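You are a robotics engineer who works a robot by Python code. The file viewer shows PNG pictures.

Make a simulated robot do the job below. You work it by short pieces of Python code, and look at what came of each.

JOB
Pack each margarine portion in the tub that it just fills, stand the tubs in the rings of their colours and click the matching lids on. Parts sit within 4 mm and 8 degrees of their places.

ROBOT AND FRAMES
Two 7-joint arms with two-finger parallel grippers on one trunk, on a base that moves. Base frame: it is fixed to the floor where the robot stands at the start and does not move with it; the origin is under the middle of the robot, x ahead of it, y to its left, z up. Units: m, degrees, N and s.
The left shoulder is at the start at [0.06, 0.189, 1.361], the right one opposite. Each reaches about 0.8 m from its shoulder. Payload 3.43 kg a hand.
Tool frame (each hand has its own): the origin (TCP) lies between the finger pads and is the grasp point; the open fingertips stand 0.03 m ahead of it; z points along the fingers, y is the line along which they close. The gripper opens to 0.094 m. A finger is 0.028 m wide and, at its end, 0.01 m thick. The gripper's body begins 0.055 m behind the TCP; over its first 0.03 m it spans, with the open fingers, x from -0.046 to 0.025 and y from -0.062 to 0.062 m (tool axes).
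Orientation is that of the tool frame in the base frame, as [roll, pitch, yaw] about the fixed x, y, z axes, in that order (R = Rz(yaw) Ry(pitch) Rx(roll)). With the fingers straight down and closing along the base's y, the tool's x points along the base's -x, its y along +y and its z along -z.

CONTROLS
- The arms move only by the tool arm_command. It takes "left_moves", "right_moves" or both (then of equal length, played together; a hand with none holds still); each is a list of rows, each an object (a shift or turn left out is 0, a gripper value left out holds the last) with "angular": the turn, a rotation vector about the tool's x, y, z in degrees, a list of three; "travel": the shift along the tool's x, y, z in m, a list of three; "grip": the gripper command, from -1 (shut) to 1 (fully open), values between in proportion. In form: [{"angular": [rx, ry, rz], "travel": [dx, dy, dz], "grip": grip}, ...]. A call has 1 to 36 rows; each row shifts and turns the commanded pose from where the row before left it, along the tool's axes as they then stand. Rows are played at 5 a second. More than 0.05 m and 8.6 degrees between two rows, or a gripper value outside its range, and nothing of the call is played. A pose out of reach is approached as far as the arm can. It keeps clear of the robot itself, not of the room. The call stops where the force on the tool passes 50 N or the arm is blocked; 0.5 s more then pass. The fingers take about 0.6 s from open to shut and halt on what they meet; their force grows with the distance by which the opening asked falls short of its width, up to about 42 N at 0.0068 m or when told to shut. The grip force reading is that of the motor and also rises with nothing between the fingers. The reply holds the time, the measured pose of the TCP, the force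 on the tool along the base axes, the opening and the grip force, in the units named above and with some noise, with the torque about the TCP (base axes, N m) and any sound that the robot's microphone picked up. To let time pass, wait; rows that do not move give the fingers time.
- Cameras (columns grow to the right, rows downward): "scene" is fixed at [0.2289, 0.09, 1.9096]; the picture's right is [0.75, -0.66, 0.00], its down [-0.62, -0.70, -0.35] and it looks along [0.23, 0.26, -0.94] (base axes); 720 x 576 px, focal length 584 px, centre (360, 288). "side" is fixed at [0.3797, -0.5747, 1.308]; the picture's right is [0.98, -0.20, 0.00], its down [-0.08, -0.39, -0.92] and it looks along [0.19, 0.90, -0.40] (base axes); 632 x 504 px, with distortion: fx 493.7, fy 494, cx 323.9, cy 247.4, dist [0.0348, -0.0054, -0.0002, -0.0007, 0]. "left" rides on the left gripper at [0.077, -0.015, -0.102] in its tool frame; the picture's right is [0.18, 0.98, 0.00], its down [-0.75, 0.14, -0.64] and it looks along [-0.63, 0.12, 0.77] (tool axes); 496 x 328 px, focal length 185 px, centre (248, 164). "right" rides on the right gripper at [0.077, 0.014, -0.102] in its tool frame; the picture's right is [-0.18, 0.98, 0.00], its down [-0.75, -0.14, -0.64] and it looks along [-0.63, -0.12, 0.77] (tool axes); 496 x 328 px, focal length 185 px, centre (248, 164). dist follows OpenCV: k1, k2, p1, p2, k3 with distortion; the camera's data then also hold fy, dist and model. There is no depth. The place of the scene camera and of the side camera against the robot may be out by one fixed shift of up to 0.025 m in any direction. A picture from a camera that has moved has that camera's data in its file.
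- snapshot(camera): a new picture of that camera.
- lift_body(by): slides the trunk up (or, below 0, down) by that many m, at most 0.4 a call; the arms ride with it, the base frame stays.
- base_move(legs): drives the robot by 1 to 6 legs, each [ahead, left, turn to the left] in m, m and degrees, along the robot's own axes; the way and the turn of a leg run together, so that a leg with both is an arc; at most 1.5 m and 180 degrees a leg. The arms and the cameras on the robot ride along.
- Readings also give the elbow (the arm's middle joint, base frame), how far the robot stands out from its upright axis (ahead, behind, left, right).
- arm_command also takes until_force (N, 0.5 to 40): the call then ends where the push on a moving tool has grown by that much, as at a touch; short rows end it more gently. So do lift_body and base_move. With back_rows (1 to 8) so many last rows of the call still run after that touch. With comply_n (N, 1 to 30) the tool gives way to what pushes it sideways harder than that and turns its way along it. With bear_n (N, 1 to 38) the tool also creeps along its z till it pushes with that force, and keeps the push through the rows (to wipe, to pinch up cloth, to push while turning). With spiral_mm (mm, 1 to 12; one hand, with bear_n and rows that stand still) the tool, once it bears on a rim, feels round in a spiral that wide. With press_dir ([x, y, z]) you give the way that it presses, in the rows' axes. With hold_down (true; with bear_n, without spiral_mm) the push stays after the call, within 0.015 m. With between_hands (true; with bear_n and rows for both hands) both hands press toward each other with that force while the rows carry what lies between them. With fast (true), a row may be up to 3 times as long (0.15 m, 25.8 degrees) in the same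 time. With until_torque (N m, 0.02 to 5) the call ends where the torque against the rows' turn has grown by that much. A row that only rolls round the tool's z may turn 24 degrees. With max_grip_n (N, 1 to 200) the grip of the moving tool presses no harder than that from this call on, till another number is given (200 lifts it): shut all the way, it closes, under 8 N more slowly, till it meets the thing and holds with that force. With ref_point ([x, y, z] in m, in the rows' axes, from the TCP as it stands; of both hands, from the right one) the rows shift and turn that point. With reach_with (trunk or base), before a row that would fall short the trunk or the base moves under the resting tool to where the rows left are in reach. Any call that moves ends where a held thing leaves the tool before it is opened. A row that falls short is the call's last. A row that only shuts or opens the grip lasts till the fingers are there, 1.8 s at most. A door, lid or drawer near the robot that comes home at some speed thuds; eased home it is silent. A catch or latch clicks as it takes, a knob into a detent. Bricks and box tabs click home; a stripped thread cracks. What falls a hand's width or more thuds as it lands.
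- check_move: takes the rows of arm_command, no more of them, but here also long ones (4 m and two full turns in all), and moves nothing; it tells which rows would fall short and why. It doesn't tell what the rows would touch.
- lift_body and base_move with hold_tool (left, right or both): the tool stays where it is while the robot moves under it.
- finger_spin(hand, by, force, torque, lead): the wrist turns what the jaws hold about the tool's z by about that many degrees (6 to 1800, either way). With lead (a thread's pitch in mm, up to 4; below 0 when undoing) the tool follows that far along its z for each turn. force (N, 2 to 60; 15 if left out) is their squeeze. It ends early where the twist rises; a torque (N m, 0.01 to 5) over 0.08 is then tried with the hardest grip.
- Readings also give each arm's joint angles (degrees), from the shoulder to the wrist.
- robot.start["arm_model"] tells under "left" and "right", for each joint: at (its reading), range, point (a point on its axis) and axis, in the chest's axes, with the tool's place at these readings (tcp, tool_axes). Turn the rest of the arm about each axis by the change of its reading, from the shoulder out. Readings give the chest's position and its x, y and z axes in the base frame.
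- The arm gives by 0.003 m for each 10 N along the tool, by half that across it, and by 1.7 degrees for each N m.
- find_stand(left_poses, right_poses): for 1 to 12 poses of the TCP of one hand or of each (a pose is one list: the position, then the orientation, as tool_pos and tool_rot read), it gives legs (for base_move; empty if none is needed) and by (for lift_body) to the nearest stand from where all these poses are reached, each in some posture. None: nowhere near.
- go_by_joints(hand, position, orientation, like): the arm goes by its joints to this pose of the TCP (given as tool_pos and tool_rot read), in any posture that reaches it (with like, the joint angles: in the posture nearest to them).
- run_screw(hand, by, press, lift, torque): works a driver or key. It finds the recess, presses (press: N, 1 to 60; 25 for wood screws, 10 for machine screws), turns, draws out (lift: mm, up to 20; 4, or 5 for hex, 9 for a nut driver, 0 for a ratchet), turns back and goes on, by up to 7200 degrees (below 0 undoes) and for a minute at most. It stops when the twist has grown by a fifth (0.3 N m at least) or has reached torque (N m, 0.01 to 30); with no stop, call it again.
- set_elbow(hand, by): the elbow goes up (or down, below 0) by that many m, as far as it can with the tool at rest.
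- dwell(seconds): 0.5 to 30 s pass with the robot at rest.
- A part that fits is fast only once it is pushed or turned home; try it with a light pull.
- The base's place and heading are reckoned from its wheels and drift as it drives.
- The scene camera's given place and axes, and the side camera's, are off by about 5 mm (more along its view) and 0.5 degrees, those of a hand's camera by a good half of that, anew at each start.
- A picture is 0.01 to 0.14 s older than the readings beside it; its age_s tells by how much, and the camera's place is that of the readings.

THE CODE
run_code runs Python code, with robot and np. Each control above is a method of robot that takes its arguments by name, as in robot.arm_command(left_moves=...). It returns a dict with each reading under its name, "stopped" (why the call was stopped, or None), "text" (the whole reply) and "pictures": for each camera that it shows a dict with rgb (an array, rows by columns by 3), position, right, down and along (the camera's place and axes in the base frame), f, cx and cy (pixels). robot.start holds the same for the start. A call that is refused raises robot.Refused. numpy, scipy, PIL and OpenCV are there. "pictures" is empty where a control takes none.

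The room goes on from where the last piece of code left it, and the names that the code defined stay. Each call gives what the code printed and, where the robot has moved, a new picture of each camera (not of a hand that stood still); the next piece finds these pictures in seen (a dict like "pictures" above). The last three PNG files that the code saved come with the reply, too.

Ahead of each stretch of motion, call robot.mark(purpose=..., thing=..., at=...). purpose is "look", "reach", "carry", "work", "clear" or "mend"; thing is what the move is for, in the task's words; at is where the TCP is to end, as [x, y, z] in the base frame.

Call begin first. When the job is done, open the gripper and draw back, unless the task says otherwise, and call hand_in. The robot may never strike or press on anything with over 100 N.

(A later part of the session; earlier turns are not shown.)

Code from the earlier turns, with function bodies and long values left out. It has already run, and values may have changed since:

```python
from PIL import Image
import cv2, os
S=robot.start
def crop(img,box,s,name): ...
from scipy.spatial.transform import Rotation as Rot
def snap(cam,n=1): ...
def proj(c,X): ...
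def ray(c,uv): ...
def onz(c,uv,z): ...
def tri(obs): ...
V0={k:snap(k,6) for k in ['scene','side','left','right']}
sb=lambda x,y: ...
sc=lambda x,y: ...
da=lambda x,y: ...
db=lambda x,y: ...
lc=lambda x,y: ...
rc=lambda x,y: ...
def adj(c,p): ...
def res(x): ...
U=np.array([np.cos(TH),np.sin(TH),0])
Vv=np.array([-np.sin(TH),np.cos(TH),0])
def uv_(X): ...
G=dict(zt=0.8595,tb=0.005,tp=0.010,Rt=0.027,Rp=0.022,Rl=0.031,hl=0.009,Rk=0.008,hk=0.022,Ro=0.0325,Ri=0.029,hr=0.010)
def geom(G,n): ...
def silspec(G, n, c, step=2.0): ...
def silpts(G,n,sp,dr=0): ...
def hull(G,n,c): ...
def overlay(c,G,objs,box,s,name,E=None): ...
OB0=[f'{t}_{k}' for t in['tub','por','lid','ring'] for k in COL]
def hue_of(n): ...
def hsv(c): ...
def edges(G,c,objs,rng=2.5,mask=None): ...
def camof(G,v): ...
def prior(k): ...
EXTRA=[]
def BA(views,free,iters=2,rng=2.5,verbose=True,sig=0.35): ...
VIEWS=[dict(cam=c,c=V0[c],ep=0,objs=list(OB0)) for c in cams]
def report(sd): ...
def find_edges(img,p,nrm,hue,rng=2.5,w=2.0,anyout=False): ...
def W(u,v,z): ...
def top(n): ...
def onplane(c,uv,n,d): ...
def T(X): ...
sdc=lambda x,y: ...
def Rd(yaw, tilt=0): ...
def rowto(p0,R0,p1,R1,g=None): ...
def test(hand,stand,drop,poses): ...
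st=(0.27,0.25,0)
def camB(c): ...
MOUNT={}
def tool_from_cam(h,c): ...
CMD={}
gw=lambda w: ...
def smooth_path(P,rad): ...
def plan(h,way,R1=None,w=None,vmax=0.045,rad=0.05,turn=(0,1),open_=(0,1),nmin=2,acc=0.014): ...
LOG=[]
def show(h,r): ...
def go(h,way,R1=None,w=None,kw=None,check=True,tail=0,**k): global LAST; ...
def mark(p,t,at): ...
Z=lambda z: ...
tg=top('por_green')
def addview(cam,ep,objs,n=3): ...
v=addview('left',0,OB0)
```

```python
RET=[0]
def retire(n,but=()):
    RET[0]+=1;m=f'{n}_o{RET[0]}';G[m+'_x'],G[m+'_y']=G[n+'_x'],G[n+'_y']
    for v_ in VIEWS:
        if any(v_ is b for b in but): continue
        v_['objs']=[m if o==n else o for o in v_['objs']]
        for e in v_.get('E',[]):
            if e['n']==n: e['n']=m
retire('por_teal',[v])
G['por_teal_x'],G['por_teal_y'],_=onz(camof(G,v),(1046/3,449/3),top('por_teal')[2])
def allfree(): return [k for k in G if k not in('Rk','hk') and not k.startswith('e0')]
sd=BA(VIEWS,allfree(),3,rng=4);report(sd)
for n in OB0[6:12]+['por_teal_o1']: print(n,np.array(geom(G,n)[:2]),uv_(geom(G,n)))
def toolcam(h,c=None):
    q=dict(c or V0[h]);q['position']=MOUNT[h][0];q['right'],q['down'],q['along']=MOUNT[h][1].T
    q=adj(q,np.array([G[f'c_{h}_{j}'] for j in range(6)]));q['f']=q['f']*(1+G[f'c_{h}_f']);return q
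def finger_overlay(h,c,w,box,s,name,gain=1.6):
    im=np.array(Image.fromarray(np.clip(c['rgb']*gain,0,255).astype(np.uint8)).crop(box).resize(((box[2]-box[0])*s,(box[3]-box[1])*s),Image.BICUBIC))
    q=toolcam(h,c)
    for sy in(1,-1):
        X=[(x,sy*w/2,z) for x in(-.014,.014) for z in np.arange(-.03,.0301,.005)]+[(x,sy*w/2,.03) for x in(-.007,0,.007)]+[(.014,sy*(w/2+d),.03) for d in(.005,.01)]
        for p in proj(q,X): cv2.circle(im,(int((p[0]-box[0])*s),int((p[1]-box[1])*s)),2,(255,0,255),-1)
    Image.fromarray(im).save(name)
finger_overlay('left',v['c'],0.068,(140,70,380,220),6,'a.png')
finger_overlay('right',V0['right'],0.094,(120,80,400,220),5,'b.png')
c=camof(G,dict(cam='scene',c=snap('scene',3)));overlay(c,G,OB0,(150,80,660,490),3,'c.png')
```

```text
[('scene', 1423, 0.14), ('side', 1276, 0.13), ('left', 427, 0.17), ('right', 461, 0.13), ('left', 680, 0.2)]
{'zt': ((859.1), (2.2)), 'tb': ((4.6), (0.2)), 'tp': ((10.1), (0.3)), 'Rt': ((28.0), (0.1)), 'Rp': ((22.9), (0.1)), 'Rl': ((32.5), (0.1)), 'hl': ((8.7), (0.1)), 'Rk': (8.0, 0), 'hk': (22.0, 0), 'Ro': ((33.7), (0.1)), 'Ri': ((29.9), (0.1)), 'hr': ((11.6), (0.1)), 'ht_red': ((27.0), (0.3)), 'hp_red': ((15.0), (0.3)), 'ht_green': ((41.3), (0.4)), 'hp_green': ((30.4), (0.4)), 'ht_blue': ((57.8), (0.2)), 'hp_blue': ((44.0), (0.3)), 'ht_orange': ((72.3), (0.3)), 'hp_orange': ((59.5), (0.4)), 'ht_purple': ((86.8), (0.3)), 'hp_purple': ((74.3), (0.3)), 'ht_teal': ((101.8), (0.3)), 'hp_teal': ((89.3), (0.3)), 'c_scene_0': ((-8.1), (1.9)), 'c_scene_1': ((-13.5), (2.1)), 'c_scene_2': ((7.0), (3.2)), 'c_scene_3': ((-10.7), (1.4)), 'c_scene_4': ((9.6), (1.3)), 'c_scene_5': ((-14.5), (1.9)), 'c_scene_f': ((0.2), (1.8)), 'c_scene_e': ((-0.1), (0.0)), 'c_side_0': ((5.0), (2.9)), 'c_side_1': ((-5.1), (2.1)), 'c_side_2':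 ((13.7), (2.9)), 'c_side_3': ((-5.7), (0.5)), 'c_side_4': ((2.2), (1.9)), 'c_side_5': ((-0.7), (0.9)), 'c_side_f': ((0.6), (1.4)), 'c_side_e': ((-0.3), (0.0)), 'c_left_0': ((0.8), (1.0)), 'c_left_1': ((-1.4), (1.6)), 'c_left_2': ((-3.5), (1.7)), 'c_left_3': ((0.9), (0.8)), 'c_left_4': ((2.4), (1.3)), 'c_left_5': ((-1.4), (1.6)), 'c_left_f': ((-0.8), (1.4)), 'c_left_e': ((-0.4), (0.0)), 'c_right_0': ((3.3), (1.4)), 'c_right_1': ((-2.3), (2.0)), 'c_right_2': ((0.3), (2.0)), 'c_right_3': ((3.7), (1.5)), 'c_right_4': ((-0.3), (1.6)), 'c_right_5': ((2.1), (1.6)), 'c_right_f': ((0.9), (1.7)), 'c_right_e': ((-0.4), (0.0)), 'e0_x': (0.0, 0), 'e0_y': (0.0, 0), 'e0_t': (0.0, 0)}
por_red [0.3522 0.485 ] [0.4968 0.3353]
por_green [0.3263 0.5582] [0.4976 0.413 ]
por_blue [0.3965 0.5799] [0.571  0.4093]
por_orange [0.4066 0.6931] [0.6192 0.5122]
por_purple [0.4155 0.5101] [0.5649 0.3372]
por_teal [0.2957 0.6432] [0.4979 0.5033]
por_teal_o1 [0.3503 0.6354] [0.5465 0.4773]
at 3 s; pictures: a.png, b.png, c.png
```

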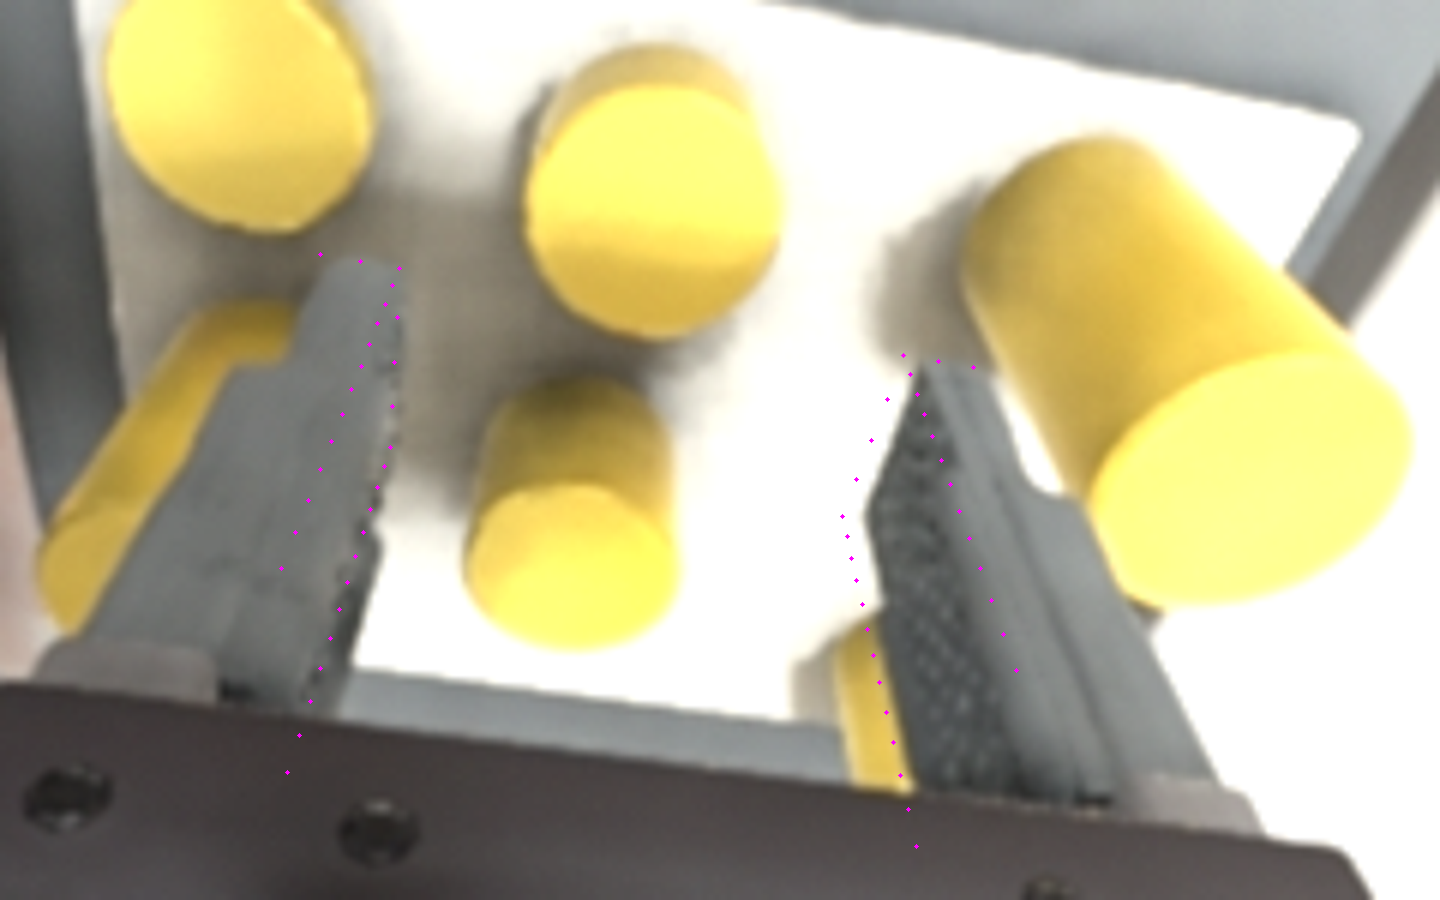

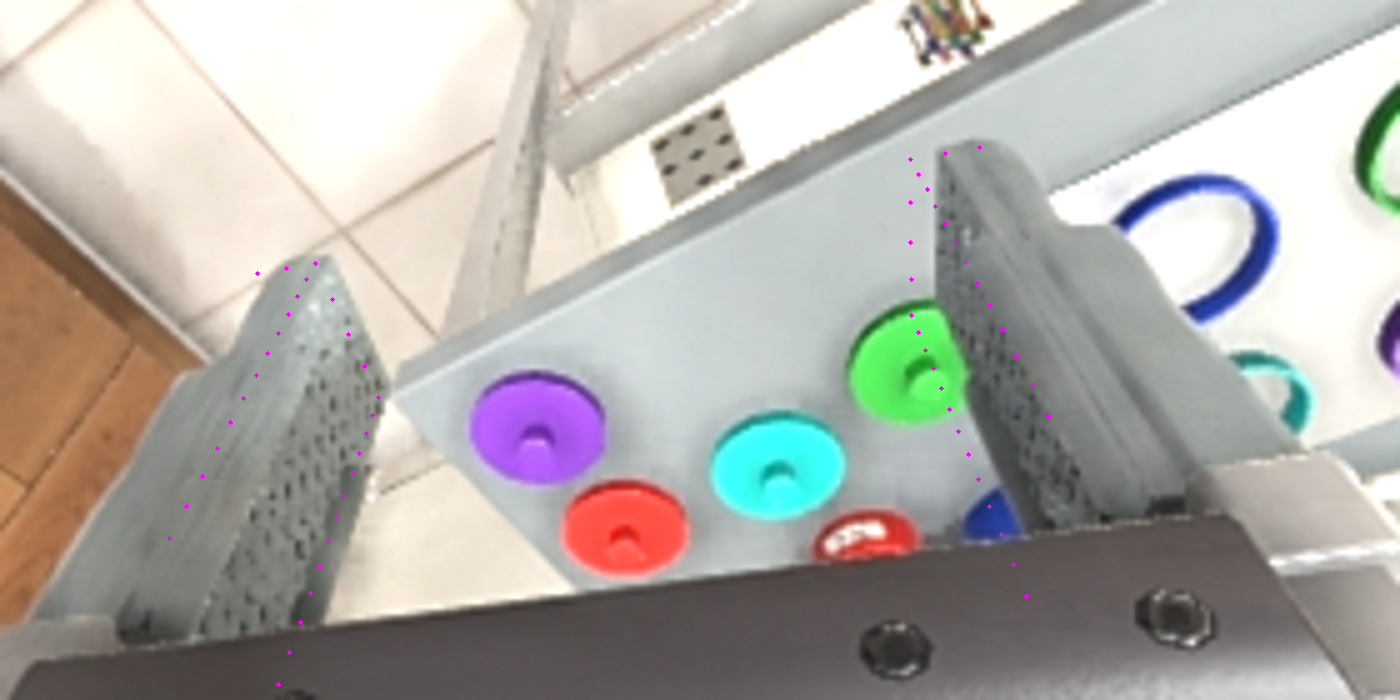

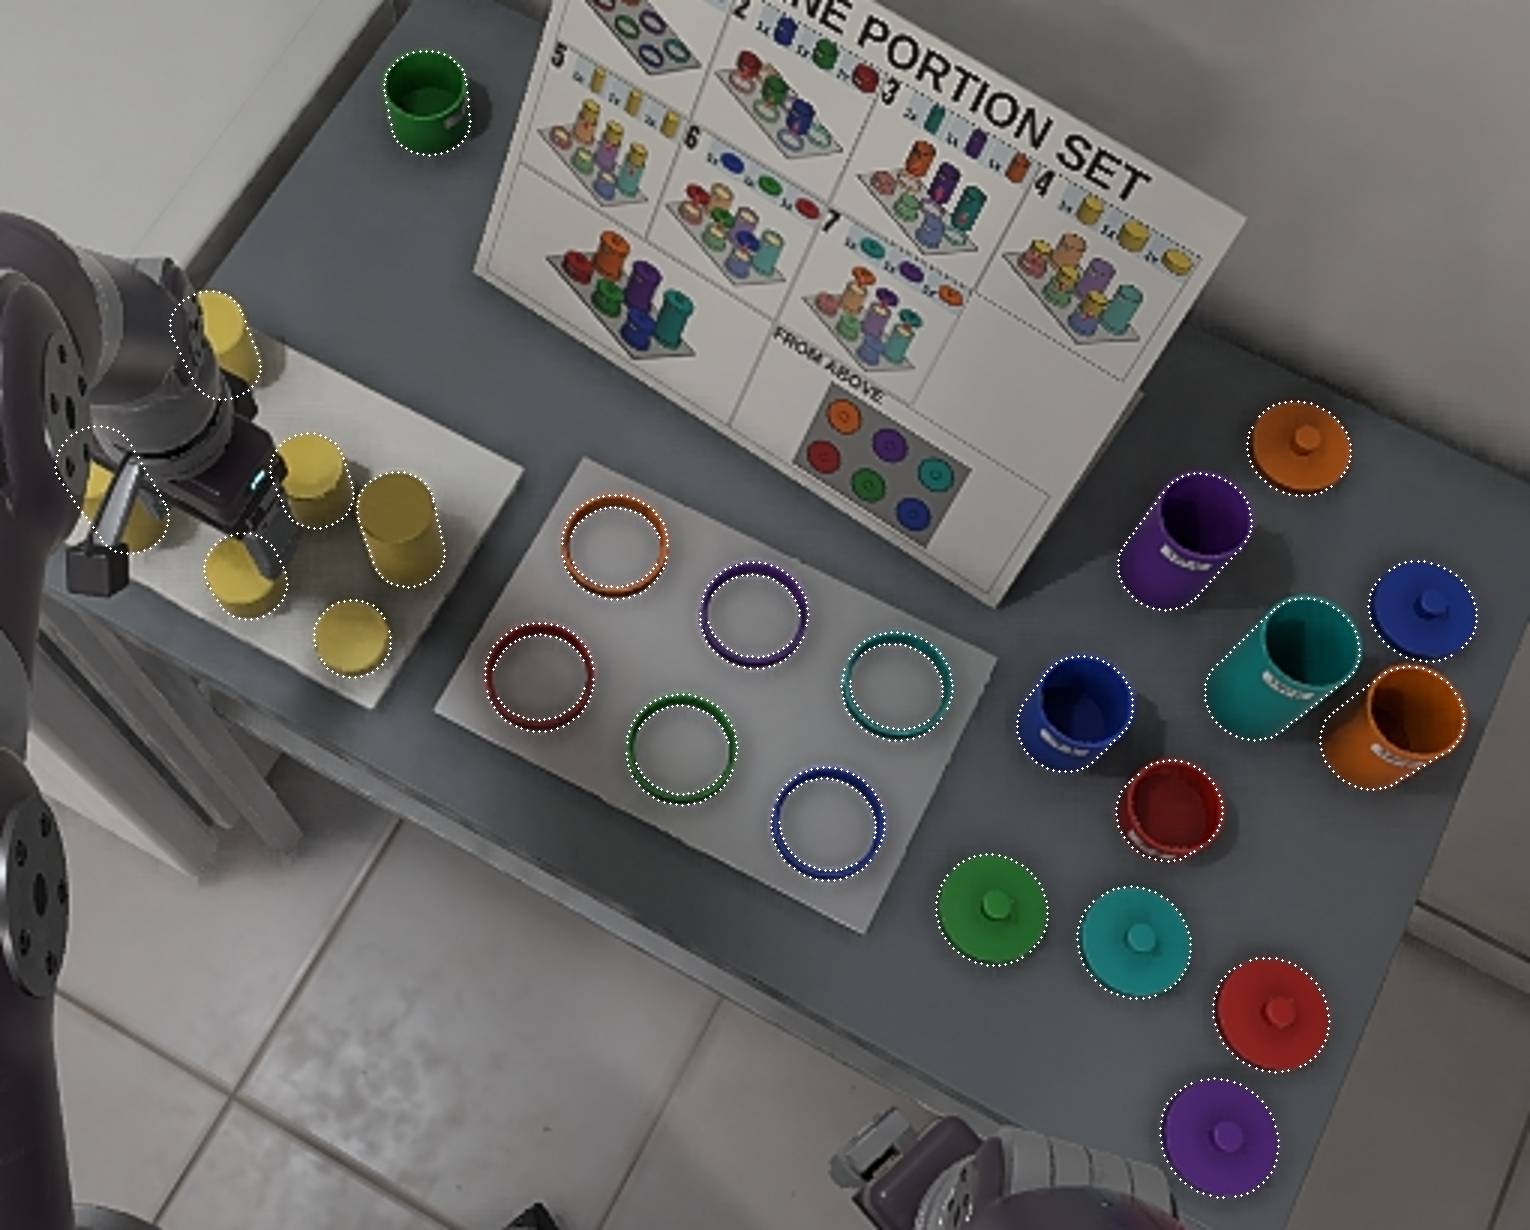

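```python
MODE=['luma',1.0]
def find_edges(img,p,nrm,hue,rng=2.5,w=2.0,anyout=False):
    ts=np.arange(-rng-w-1.5,rng+w+1.51,0.25);Q=p[:,None,:]+ts[None,:,None]*nrm[:,None,:]
    H,W_=img.shape[:2];ok=(Q[...,0].min(1)>1)&(Q[...,0].max(1)<W_-1)&(Q[...,1].min(1)>1)&(Q[...,1].max(1)<H-1)
    tg=np.stack([nrm[:,1],-nrm[:,0]],1)[:,None,:];im=img.astype(np.float32)
    pr=np.mean([cv2.remap(im,(Q+o*tg-.5).astype(np.float32),None,cv2.INTER_CUBIC) for o in(-.7,0,.7)],0).clip(0,255)
    h=hsv(pr);isin=(np.abs((h[...,0]-hue+180)%360-180)<14)&(h[...,1]>0.42)
    pr=255*(pr/255)**MODE[1];Y=pr@np.array([.299,.587,.114]);Ch=pr-Y[...,None]
    t=np.zeros(len(p));k=int(w/0.25)
    for i in range(len(p)):
        if not ok[i]: continue
        cand=[j for j in range(k+4,len(ts)-k-5) if isin[i,j] and not isin[i,j+1]]
        if not cand: ok[i]=False;continue
        j=min(cand,key=lambda j:abs(ts[j]))
        if not isin[i,j-k] or isin[i,j+k+1] or (h[i,j+k+1,1]>0.36 and not anyout): ok[i]=False;continue
        if MODE[0]=='chroma':
            d=Ch[i,j+k+3]-Ch[i,j-k-2];f=(Ch[i,j-k:j+k+2]-Ch[i,j-k-2])@d/(d@d+1e-9)
            cr=np.where((f[:-1]<.5)&(f[1:]>=.5))[0]
            if len(cr)==0: ok[i]=False;continue
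            q=cr[np.argmin(np.abs(cr-k))];t[i]=ts[j-k+q]+0.25*(.5-f[q])/(f[q+1]-f[q])
        else:
            y=Y[i];g=np.zeros(len(ts));g[2:-2]=np.abs(y[4:]-y[:-4])
            pk=[q for q in range(j-4,j+6) if g[q]>=g[q-1] and g[q]>g[q+1] and g[q]>(6 if MODE[1]==1 else 3)]
            if len(pk)!=1: ok[i]=False;continue
            q=pk[0];t[i]=ts[q]+0.25*0.5*(g[q-1]-g[q+1])/(g[q-1]-2*g[q]+g[q+1])
    return p+t[:,None]*nrm,ok
G['fw']=0.0135;G['fg']=0.0
FING=[('left',.068,1,1,(140+921/6,70+360/6)),('left',.068,-1,1,(140+866/6,70+520/6)),('left',.068,1,-1,(140+406/6,70+266/6)),
('right',.094,1,1,(120+937/5,80+150/5)),('right',.094,-1,1,(120+936/5,80+305/5)),('right',.094,1,-1,(120+329/5,80+255/5)),('right',.094,-1,-1,(120+388/5,80+380/5))]
def toolcam(h,c=None,g=None):
    g=g or G;q=dict(c or V0[h]);q['position']=MOUNT[h][0];q['right'],q['down'],q['along']=MOUNT[h][1].T
    q=adj(q,np.array([g[f'c_{h}_{j}'] for j in range(6)]));q['f']=q['f']*(1+g[f'c_{h}_f']);return q
def exf(g):
    q={h:toolcam(h,None,g) for h in MOUNT}
    r=[(proj(q[h],[sx*g['fw'],sy*(w/2+g['fg']),.03])[0]-uv)/0.5 for h,w,sx,sy,uv in FING]
    return np.r_[np.ravel(r),(g['fw']-.0138)/.0005,g['fg']/.0007]
EXTRA[:]=[exf]
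Gs=dict(G)
for m in [('chroma',1.0),('luma',2.2),('luma',1.0)]:
    MODE[:]=m;G.update(Gs);sd=BA(VIEWS,allfree(),2)
    print(m,{k:round(float(G[k])*1000,1) for k in G if k in('zt','tb','tp','Rt','Rp','Rl','hl','Ro','Ri','hr','fw','fg','hp_red','hp_green','ht_red','ht_teal') or k.startswith(('c_left','c_right'))},np.round(exf(G),1),top('por_green'))
```

```text
[('scene', 1449, 0.12), ('side', 1288, 0.17), ('left', 445, 0.25), ('right', 448, 0.13), ('left', 682, 0.19)]
('chroma', 1.0) {'zt': 859.3, 'tb': 4.4, 'tp': 10.3, 'Rt': 28.9, 'Rp': 23.0, 'Rl': 32.0, 'hl': 8.1, 'Ro': 34.2, 'Ri': 29.6, 'hr': 10.9, 'ht_red': 26.9, 'hp_red': 12.8, 'hp_green': 28.4, 'ht_teal': 101.9, 'c_left_0': -1.0, 'c_left_1': -1.2, 'c_left_2': -2.9, 'c_left_3': 2.0, 'c_left_4': 3.1, 'c_left_5': -4.0, 'c_left_f': -0.2, 'c_left_e': -0.3, 'c_right_0': -0.2, 'c_right_1': -0.7, 'c_right_2': 2.0, 'c_right_3': 4.0, 'c_right_4': 3.0, 'c_right_5': 1.7, 'c_right_f': 3.3, 'c_right_e': -0.4, 'fw': 13.5, 'fg': 0.6} [ 0.1 -0.2 -2.  -1.8  0.8  1.   1.  -0.6  0.2 -1.2 -0.5 -0.2 -0.   2.7 -0.6  0.8] [0.3279 0.5567 0.898 ]
[('scene', 921, 0.13), ('side', 972, 0.14), ('left', 375, 0.18), ('right', 392, 0.14), ('left', 490, 0.21)]
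('luma', 2.2) {'zt': 859.0, 'tb': 4.3, 'tp': 9.3, 'Rt': 28.7, 'Rp': 22.3, 'Rl': 32.2, 'hl': 9.1, 'Ro': 33.9, 'Ri': 29.8, 'hr': 11.4, 'ht_red': 27.3, 'hp_red': 15.7, 'hp_green': 31.1, 'ht_teal': 103.5, 'c_left_0': -1.0, 'c_left_1': -1.8, 'c_left_2': -4.0, 'c_left_3': -1.3, 'c_left_4': 2.6, 'c_left_5': -2.0, 'c_left_f': -1.8, 'c_left_e': -0.1, 'c_right_0': 0.6, 'c_right_1': -0.1, 'c_right_2': 0.3, 'c_right_3': 5.2, 'c_right_4': -1.2, 'c_right_5': 2.3, 'c_right_f': 1.3, 'c_right_e': -0.1, 'fw': 13.7, 'fg': 1.0} [ 0.6  0.1 -1.6 -1.3  0.2  1.6  0.2 -1.  -0.4 -1.5 -0.3 -0.3  0.3  2.6 -0.3  1.5] [0.3275 0.557  0.8993]
[('scene', 893, 0.16), ('side', 1087, 0.14), ('left', 368, 0.18), ('right', 402, 0.17), ('left', 482, 0.17)]
('luma', 1.0) {'zt': 857.5, 'tb': 4.0, 'tp': 9.4, 'Rt': 29.0, 'Rp': 22.9, 'Rl': 32.7, 'hl': 8.7, 'Ro': 33.9, 'Ri': 29.9, 'hr': 11.2, 'ht_red': 27.0, 'hp_red': 14.9, 'hp_green': 31.5, 'ht_teal': 103.9, 'c_left_0': -1.0, 'c_left_1': -2.0, 'c_left_2': -2.3, 'c_left_3': -1.6, 'c_left_4': 2.4, 'c_left_5': -1.8, 'c_left_f': -1.9, 'c_left_e': -0.4, 'c_right_0': 0.8, 'c_right_1': -0.4, 'c_right_2': 1.1, 'c_right_3': 4.6, 'c_right_4': -2.5, 'c_right_5': 2.1, 'c_right_f': 1.6, 'c_right_e': -0.4, 'fw': 13.6, 'fg': 0.7} [ 0.8 -0.  -1.5 -1.3 -0.   1.4  0.1 -0.9 -0.4 -1.5 -0.2 -0.2  0.4  2.6 -0.5  1.1] [0.3281 0.5573 0.8984]
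at 3 s; pictures: none, as the robot has not moved
```

```python
MODE[:]=['luma',2.2];FING.pop();sd=BA(VIEWS,allfree(),2)
tg=top('por_green');print(tg)
go('left',[tg+Z(.0185)],vmax=0.025,acc=0.008)
v=addview('left',0,OB0)
def grip(h,w,n=None):
    global LAST
    r=LAST=robot.arm_command(**{h+'_moves':[dict(grip=gw(w))]},**({} if n is None else dict(max_grip_n=n)));CMD[h][2]=w;show(h,r);return r
grip('left',0,10)
cg=snap('left',3)
overlay(camof(G,v),G,OB0,(0,0,496,260),3,'a.png')
```

```text
[('scene', 924, 0.13), ('side', 971, 0.14), ('left', 383, 0.18), ('right', 391, 0.14), ('left', 480, 0.2)]
[0.3278 0.5571 0.8984]
t=4.5 stop=None pos=[0.3264 0.5578 0.9185] err_mm=[-1.3817  0.7513  1.639 ] rot_err=[ 0.0656  0.2513 -0.0243] F=[-1.1, 1.0, 0.5] w=0.0681 gf=0.0 q=[54.0, 70.8, 28.8, 54.0, -0.5, 26.4, -33.6] chest=[0.0023, 0.0037, 1.3605] ["left joints allow a turn about the tool's z of: [130.0, -200.0]"]
t=6.4 stop=None pos=[0.3265 0.5564 0.9184] err_mm=[-1.2758 -0.6359  1.5384] rot_err=[ 0.3098 -0.0256 -0.0421] F=[0.3, -0.4, 1.9] w=0.0461 gf=7.7 q=[53.9, 70.5, 29.0, 54.3, -0.4, 25.9, -33.6] chest=[0.0021, 0.0032, 1.3605] ["left joints allow a turn about the tool's z of: [130.0, -200.0]"]
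at 6 s; pictures: scene, left, side, a.png
```

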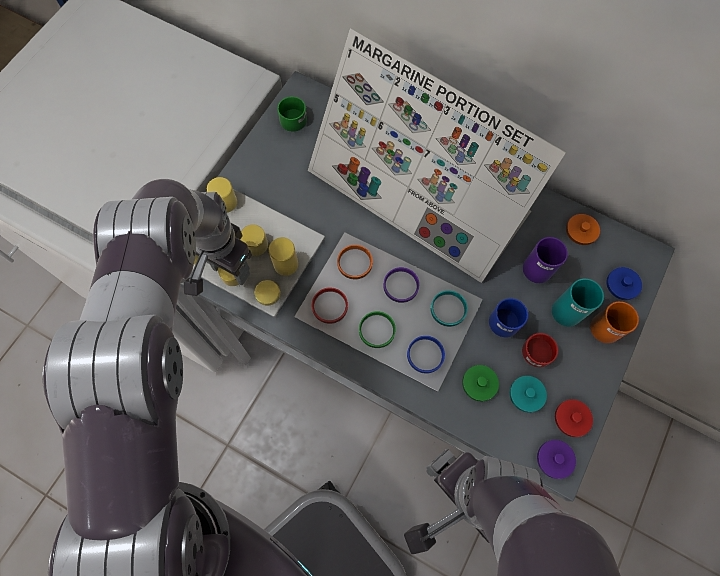

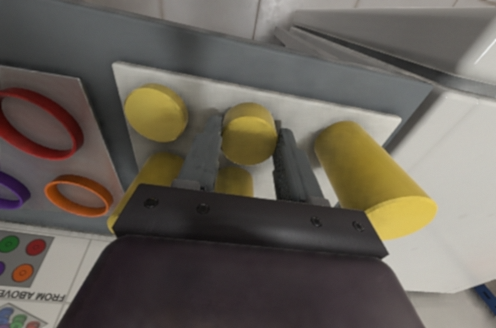

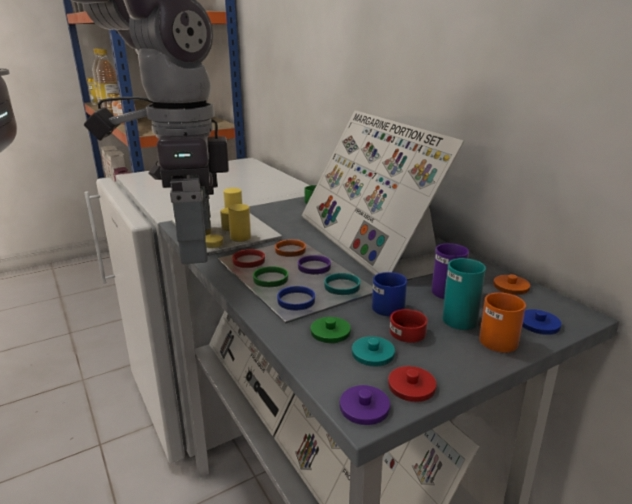

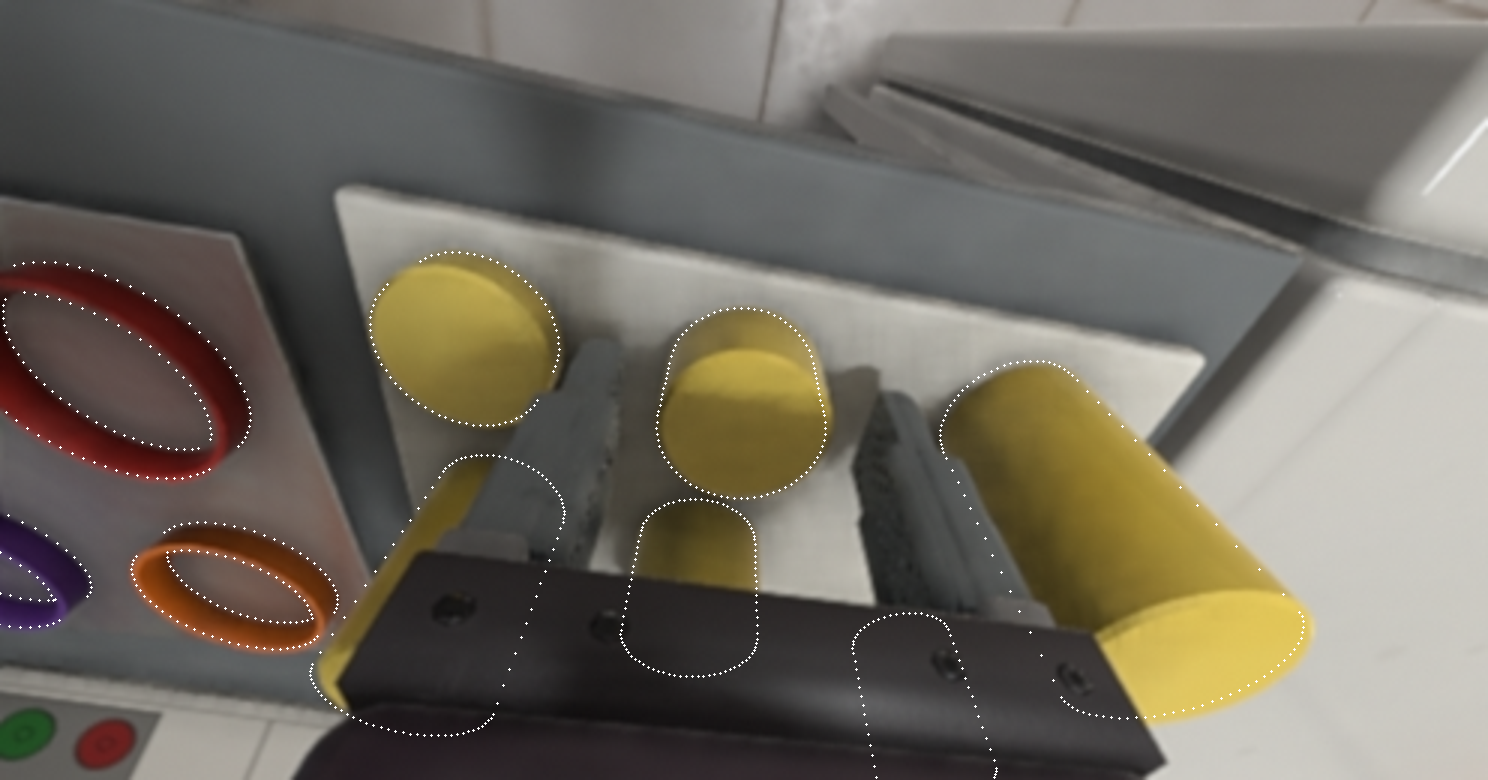

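```python
mark('carry','margarine portion to the green tub',top('tub_green')+Z(.032))
go('left',[CMD['left'][0]+Z(.12)])
tgt=W(0.17,0.25,0)[:2]-np.array(LAST['robot x, y, heading'][:2])
a=np.radians(10);leg=np.array([[np.cos(a),np.sin(a)],[-np.sin(a),np.cos(a)]])@tgt/(np.sin(a)/a)
r=robot.base_move(legs=[[float(leg[0]),float(leg[1]),20.0]]);print(r['text']);print(uv_(r['robot x, y, heading']))
```

```text
t=8.1 stop=None pos=[0.3267 0.5557 1.0384] err_mm=[-1.0769 -1.4173  1.452 ] rot_err=[ 0.346  -0.0995  0.004 ] F=[0.7, 0.4, 0.0] w=0.0459 gf=8.7 q=[53.9, 48.3, 31.4, 69.3, -0.4, 30.5, -33.6] chest=[0.0023, 0.0035, 1.3605] ["left joints allow a turn about the tool's z of: [130.0, -200.0]"]
t: 10.8
left_tool_pos: [0.1884, 0.9182, 1.0383]
left_tool_rot: [-179.7, 0.0, -139.9]
left_ft_force: [0.8, -0.2, -0.6]
left_wrist_torque: [-0.03, 0.0, 0.03]
left_width: 0.0459
left_grasp_force: 8.0
left_joint angles: [54.0, 48.5, 31.3, 69.1, 0.2, 31.1, -34.2]
left_elbow: [0.1431, 0.7521, 1.4592]
right_tool_pos: [0.401, 0.4098, 1.1002]
right_tool_rot: [-179.9, -0.1, -159.9]
right_ft_force: [0.3, 0.4, -0.3]
right_wrist_torque: [0.03, 0.02, 0.03]
right_width: 0.0942
right_grasp_force: 0.1
right_joint angles: [-33.7, 36.7, 15.7, 112.1, 0.0, 15.5, 33.7]
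right_elbow: [0.3335, 0.3205, 1.5596]
trunk travel left (down, up): [-0.933, 0.057]
robot x, y, heading: [0.0737, 0.2842, 19.9]
stands out: [0.403, 0.265, 0.611, 0.276]
chest position: [0.0741, 0.2878, 1.3599]
chest axes: [[0.939, 0.344, -0.0017], [-0.344, 0.939, -0.0026], [0.0007, 0.003, 1.0]]
[0.1665 0.2419]
at 11 s; pictures: scene, right, left, side
```

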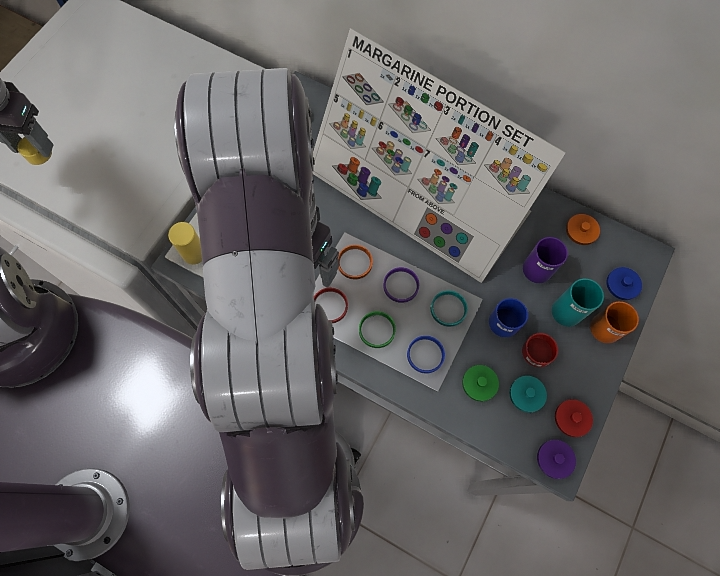

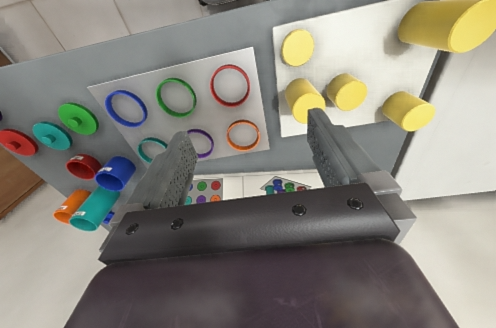

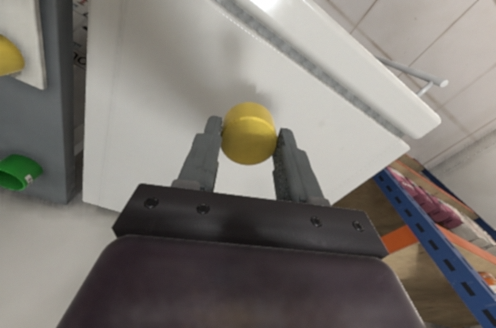

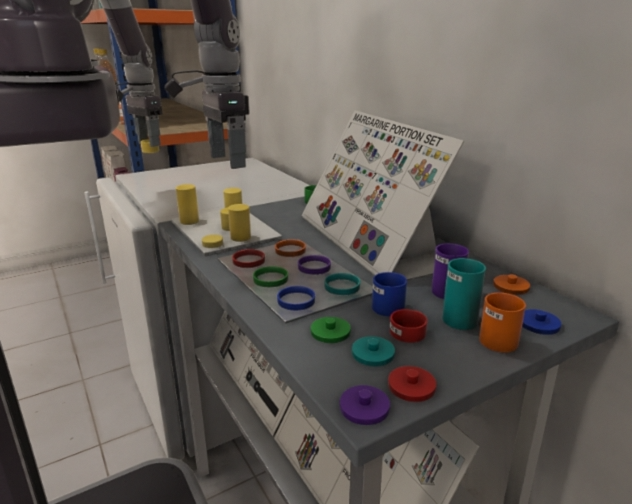

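```python
OB=[o for o in OB0 if o!='por_green']
for j in 'xyt': G['e1_'+j]=0.0
v1=addview('right',1,OB);v2=addview('left',1,OB);v3=addview('side',0,OB,4)
overlay(camof(G,v1),G,OB,(0,0,496,260),3,'a.png')
sd=BA([v1,v2],['e1_x','e1_y','e1_t'],3,rng=6);print([G['e1_'+j] for j in 'xyt'])
overlay(camof(G,v1),G,OB,(0,0,496,260),3,'b.png',v1['E'])
c=camof(G,v3)
for z in(0.15,0.2,0.25,0.3,0.35): print(z,[T(onz(c,p,z)) for p in[(80,487),(165,459),(190,470),(207,503)]],T(onz(camof(G,v1),(205,5),z)))
```

```text
[('right', 625, 0.22), ('left', 24, 0.4)]
[np.float64(-0.0006141313432273777), np.float64(0.007063840027958607), np.float64(-0.002763768627832571)]
0.15 [array([0.1297, 0.537 , 0.15  ]), array([0.3521, 0.5094, 0.15  ]), array([0.4017, 0.4316, 0.15  ]), array([0.4066, 0.3022, 0.15  ])] [0.3853 0.0895 0.15  ]
0.2 [array([0.1315, 0.4851, 0.2   ]), array([0.3443, 0.4587, 0.2   ]), array([0.3918, 0.3842, 0.2   ]), array([0.3964, 0.2604, 0.2   ])] [0.388  0.0981 0.2   ]
0.25 [array([0.1333, 0.4332, 0.25  ]), array([0.3365, 0.4079, 0.25  ]), array([0.3818, 0.3368, 0.25  ]), array([0.3863, 0.2186, 0.25  ])] [0.3907 0.1066 0.25  ]
0.3 [array([0.1351, 0.3813, 0.3   ]), array([0.3287, 0.3572, 0.3   ]), array([0.3719, 0.2895, 0.3   ]), array([0.3761, 0.1769, 0.3   ])] [0.3933 0.1152 0.3   ]
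0.35 [array([0.137 , 0.3293, 0.35  ]), array([0.3209, 0.3065, 0.35  ]), array([0.3619, 0.2421, 0.35  ]), array([0.366 , 0.1351, 0.35  ])] [0.396  0.1237 0.35  ]
at 11 s; pictures: a.png, b.png
```

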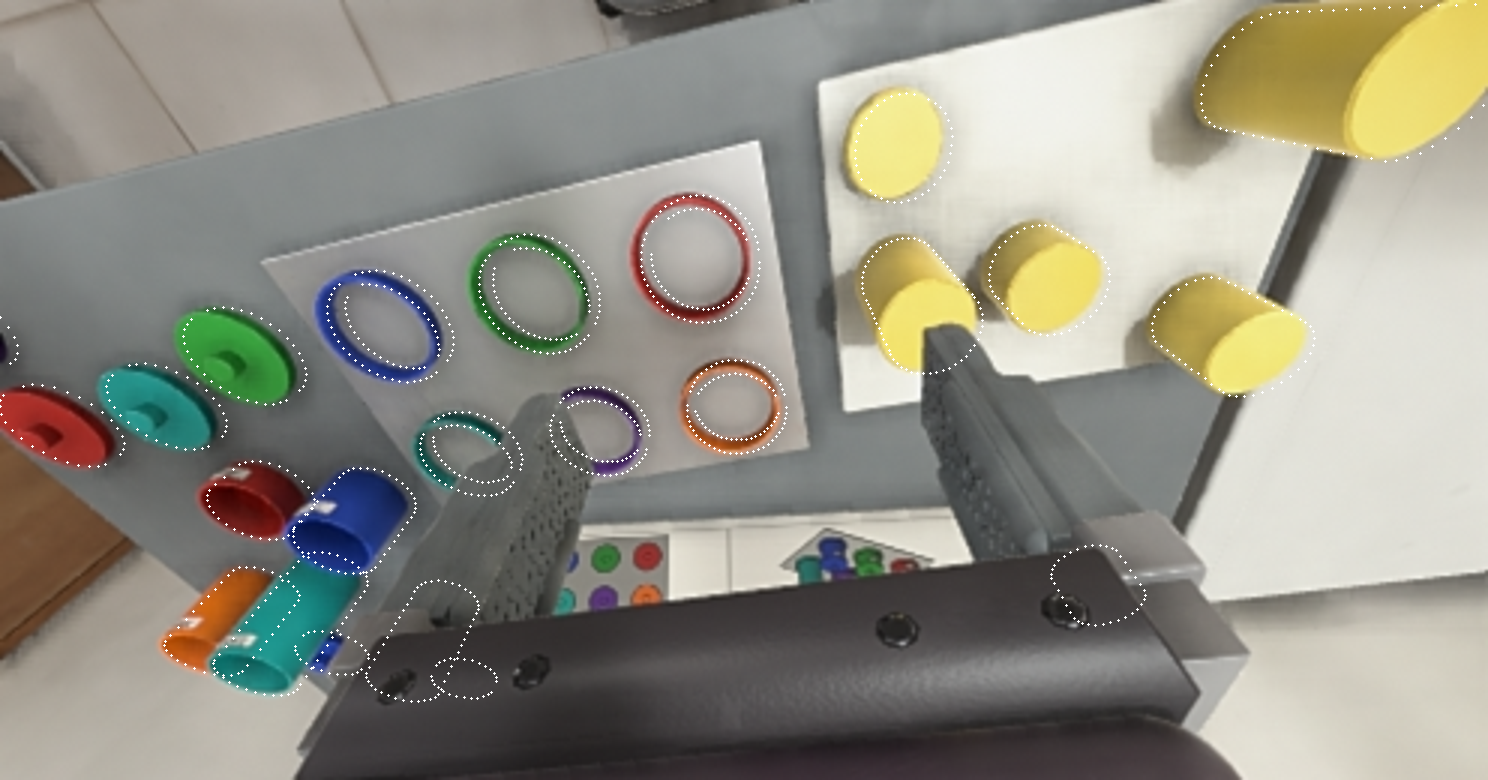

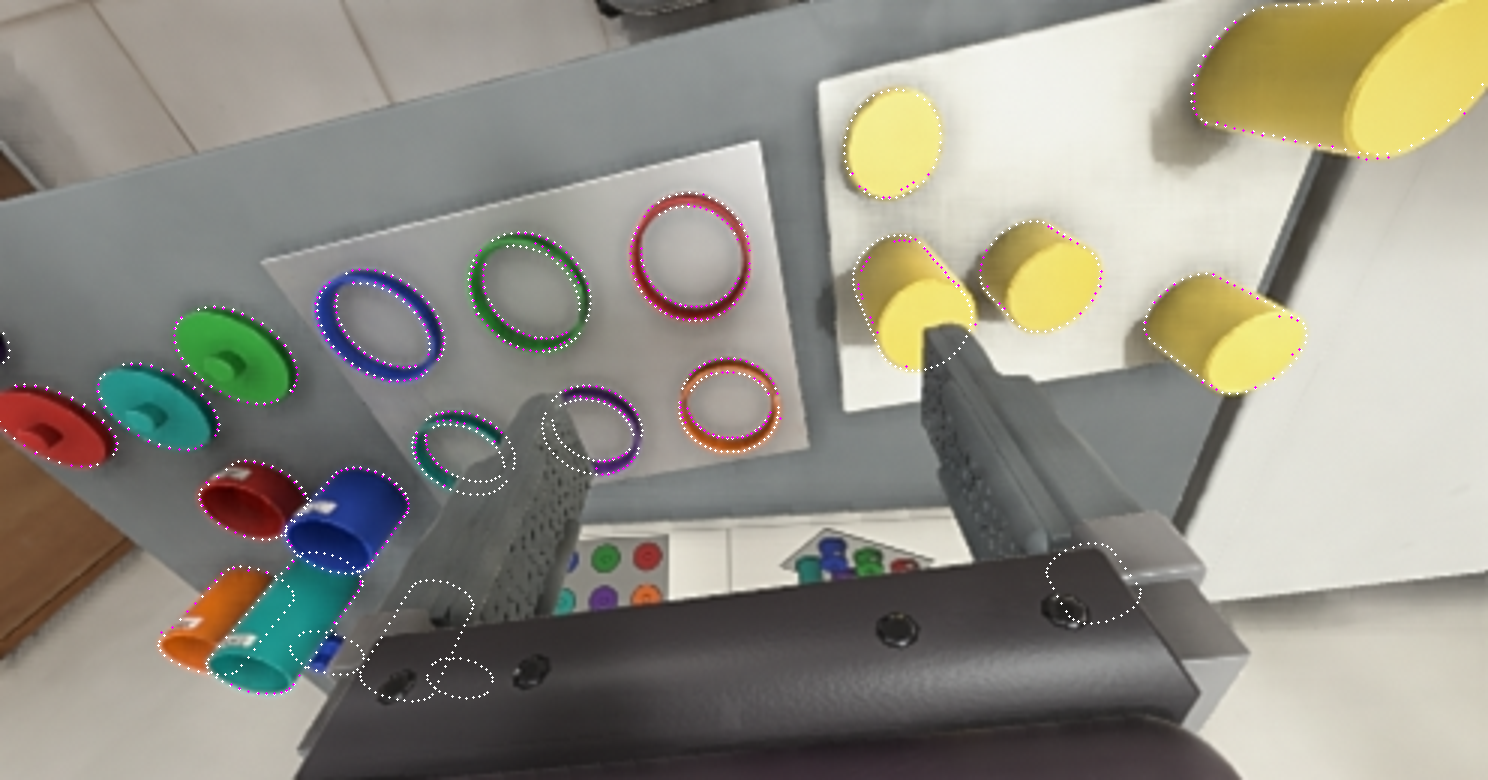

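```python
def sync():
    for h in MOUNT: CMD[h][0],CMD[h][1]=tool_from_cam(h,snap(h))
sync()
def test2(h,off,poses):
    p,R,_=CMD[h];rows=[]
    for q,Rq in poses: q=q-off;rows.append(rowto(p,R,q,Rq));p,R=q,Rq
    return robot.check_move(**{h+'_moves':rows})['text'][:220]
for d in(0.09,0.105):
    for y in(20,70,110):
        print(d,y,test2('right',U*d,[(W(.6,.45,1.05),Rd(y)),(top('por_teal')+Z(.07),Rd(y)),(top('por_teal')+Z(.015),Rd(y))]))
    print(d,test2('left',U*d,[(top('tub_green')+Z(.13),Rd(20)),(top('tub_green')+Z(.0),Rd(20))]))
    print(d,test2('right',U*d,[(top('por_orange')+Z(.13),Rd(40)),(top('por_orange')+Z(.015),Rd(40))]))
    for y in(20,-40,-70):
        print(d,y,test2('left',U*d,[(W(.7,.5,1.05),Rd(20)),(W(.55,.4,1.03),Rd(y))]))
```

```text
0.09 20 every row is in reach
0.09 70 every row is in reach
0.09 110 every row is in reach
0.09 left hand would fall short: row 2 (row 2: joint 6 at its end (1 is at the shoulder); short by 0.03 m and 0.0 degrees; the last pose is in reach with the trunk moved by -0.05 m; with reach_with the robot looks for a place
0.09 every row is in reach
0.09 20 every row is in reach
0.09 -40 every row is in reach
0.09 -70 every row is in reach
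0.105 20 every row is in reach
0.105 70 every row is in reach
0.105 110 every row is in reach
0.105 every row is in reach
0.105 every row is in reach
0.105 20 every row is in reach
0.105 -40 every row is in reach
0.105 -70 every row is in reach
at 11 s; pictures: scene, side
```

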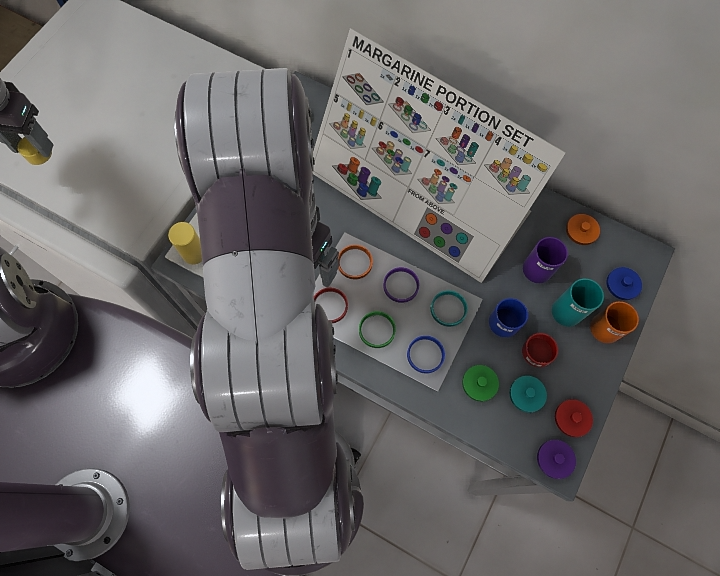

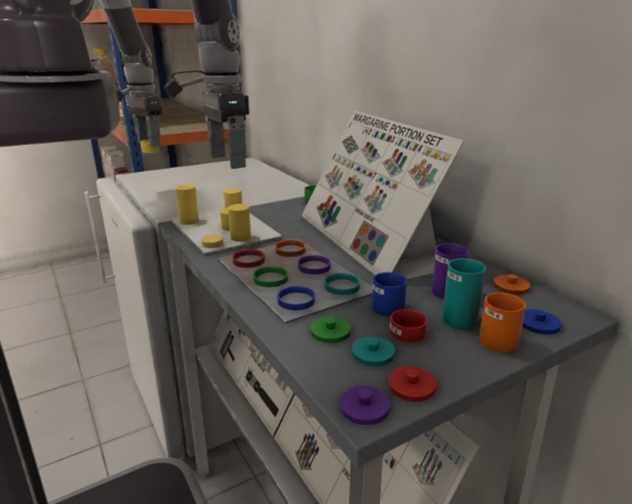

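```python
r=robot.base_move(legs=[[0.11,0,0]]);print(r['stopped'],r['robot x, y, heading'],uv_(r['robot x, y, heading']))
sync()
EP=2
for j in 'xyt': G['e2_'+j]=G['e1_'+j]
v1=addview('right',2,OB);v2=addview('left',2,OB)
sd=BA([v1,v2],['e2_x','e2_y','e2_t'],3,rng=6);print([G['e2_'+j] for j in 'xyt'])
sd=BA(VIEWS,allfree(),2);report(sd)
def odo(X): return Rot.from_rotvec([0,0,-G[f'e{EP}_t']]).apply(np.asarray(X)-[G[f'e{EP}_x'],G[f'e{EP}_y'],0])
def wld(X): return Rot.from_rotvec([0,0,G[f'e{EP}_t']]).apply(X)+[G[f'e{EP}_x'],G[f'e{EP}_y'],0]
tg=odo(top('tub_green'));print(tg,uv_(tg))
assert any(e['n']=='tub_green' for e in v2['E'])
go('left',[tg+Z(.15)+Vv*.03,tg+Z(.10)],Rd(20),vmax=0.04)
v=addview('left',2,OB)
overlay(camof(G,v),G,OB,(100,30,400,220),5,'a.png')
```

```text
None [0.1763, 0.3182, 20.0] [0.2745 0.2387]
[('right', 574, 0.34), ('left', 5, 0.76)]
[np.float64(0.0033609128775028327), np.float64(0.007255806263301296), np.float64(-0.0007311636239591926)]
[('scene', 918, 0.14), ('side', 969, 0.14), ('left', 376, 0.19), ('right', 394, 0.14), ('left', 489, 0.26), ('left', 382, 0.25), ('right', 631, 0.16), ('left', 22, 0.24), ('side', 927, 0.13), ('right', 577, 0.18), ('left', 5, 0.56)]
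{'zt': ((859.5), (0.8)), 'tb': ((4.3), (0.1)), 'tp': ((9.4), (0.2)), 'Rt': ((28.8), (0.1)), 'Rp': ((22.6), (0.0)), 'Rl': ((32.4), (0.1)), 'hl': ((9.1), (0.1)), 'Rk': (8.0, 0), 'hk': (22.0, 0), 'Ro': ((34.0), (0.0)), 'Ri': ((29.7), (0.1)), 'hr': ((11.6), (0.1)), 'ht_red': ((26.2), (0.3)), 'hp_red': ((15.3), (0.2)), 'ht_green': ((41.2), (0.4)), 'hp_green': ((31.0), (0.2)), 'ht_blue': ((57.8), (0.2)), 'hp_blue': ((45.3), (0.3)), 'ht_orange': ((74.0), (0.2)), 'hp_orange': ((60.6), (0.2)), 'ht_purple': ((88.1), (0.2)), 'hp_purple': ((75.1), (0.2)), 'ht_teal': ((103.8), (0.2)), 'hp_teal': ((91.2), (0.2)), 'c_scene_0': ((-3.1), (1.1)), 'c_scene_1': ((-12.8), (1.3)), 'c_scene_2': ((3.7), (2.1)), 'c_scene_3': ((-10.0), (1.1)), 'c_scene_4': ((7.2), (1.0)), 'c_scene_5': ((-15.3), (0.7)), 'c_scene_f': ((-0.7), (1.8)), 'c_scene_e': ((-0.1), (0.0)), 'c_side_0': ((8.5), (1.0)), 'c_side_1': ((-4.7), (0.8)), 'c_side_2': ((11.6), (1.2)), 'c_side_3': ((-5.3), (0.4)), 'c_side_4': ((0.9), (0.7)), 'c_side_5': ((-2.0), (0.4)), 'c_side_f': ((-2.2), (1.2)), 'c_side_e': ((-0.1), (0.0)), 'c_left_0': ((-1.3), (0.2)), 'c_left_1': ((-1.8), (0.3)), 'c_left_2': ((-4.4), (0.9)), 'c_left_3': ((-1.8), (0.3)), 'c_left_4': ((3.4), (0.5)), 'c_left_5': ((-3.0), (0.6)), 'c_left_f': ((-0.8), (1.0)), 'c_left_e': ((-0.2), (0.0)), 'c_right_0': ((0.1), (0.2)), 'c_right_1': ((-1.3), (0.3)), 'c_right_2': ((0.4), (0.9)), 'c_right_3': ((0.7), (0.7)), 'c_right_4': ((1.6), (0.5)), 'c_right_5': ((2.3), (0.5)), 'c_right_f': ((1.8), (1.1)), 'c_right_e': ((-0.2), (0.0)), 'e0_x': (0.0, 0), 'e0_y': (0.0, 0), 'e0_t': (0.0, 0), 'fw': ((13.9), (0.2)), 'fg': ((1.0), (0.3)), 'e1_x': ((-1.3), (0.3)), 'e1_y': ((6.4), (0.3)), 'e1_t': ((-2.6), (0.5)), 'e2_x': ((2.6), (0.4)), 'e2_y': ((6.7), (0.4)), 'e2_t': ((-0.5), (0.5))}
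[0.6349 0.7569 0.9007] [0.8555 0.4941]
t=15.6 stop=None pos=[0.6335 0.757  0.9992] err_mm=[-1.4436  0.1297 -1.5449] rot_err=[-0.144   0.0295  0.0337] F=[0.4, -0.7, -0.6] w=0.0459 gf=8.6 q=[6.9, 71.1, 18.5, 46.5, 0.2, 43.8, -7.1] chest=[0.178, 0.3223, 1.3601] ["left joints allow a turn about the tool's z of: [160.0, -180.0]"]
at 16 s; pictures: scene, right, left, side, a.png
```

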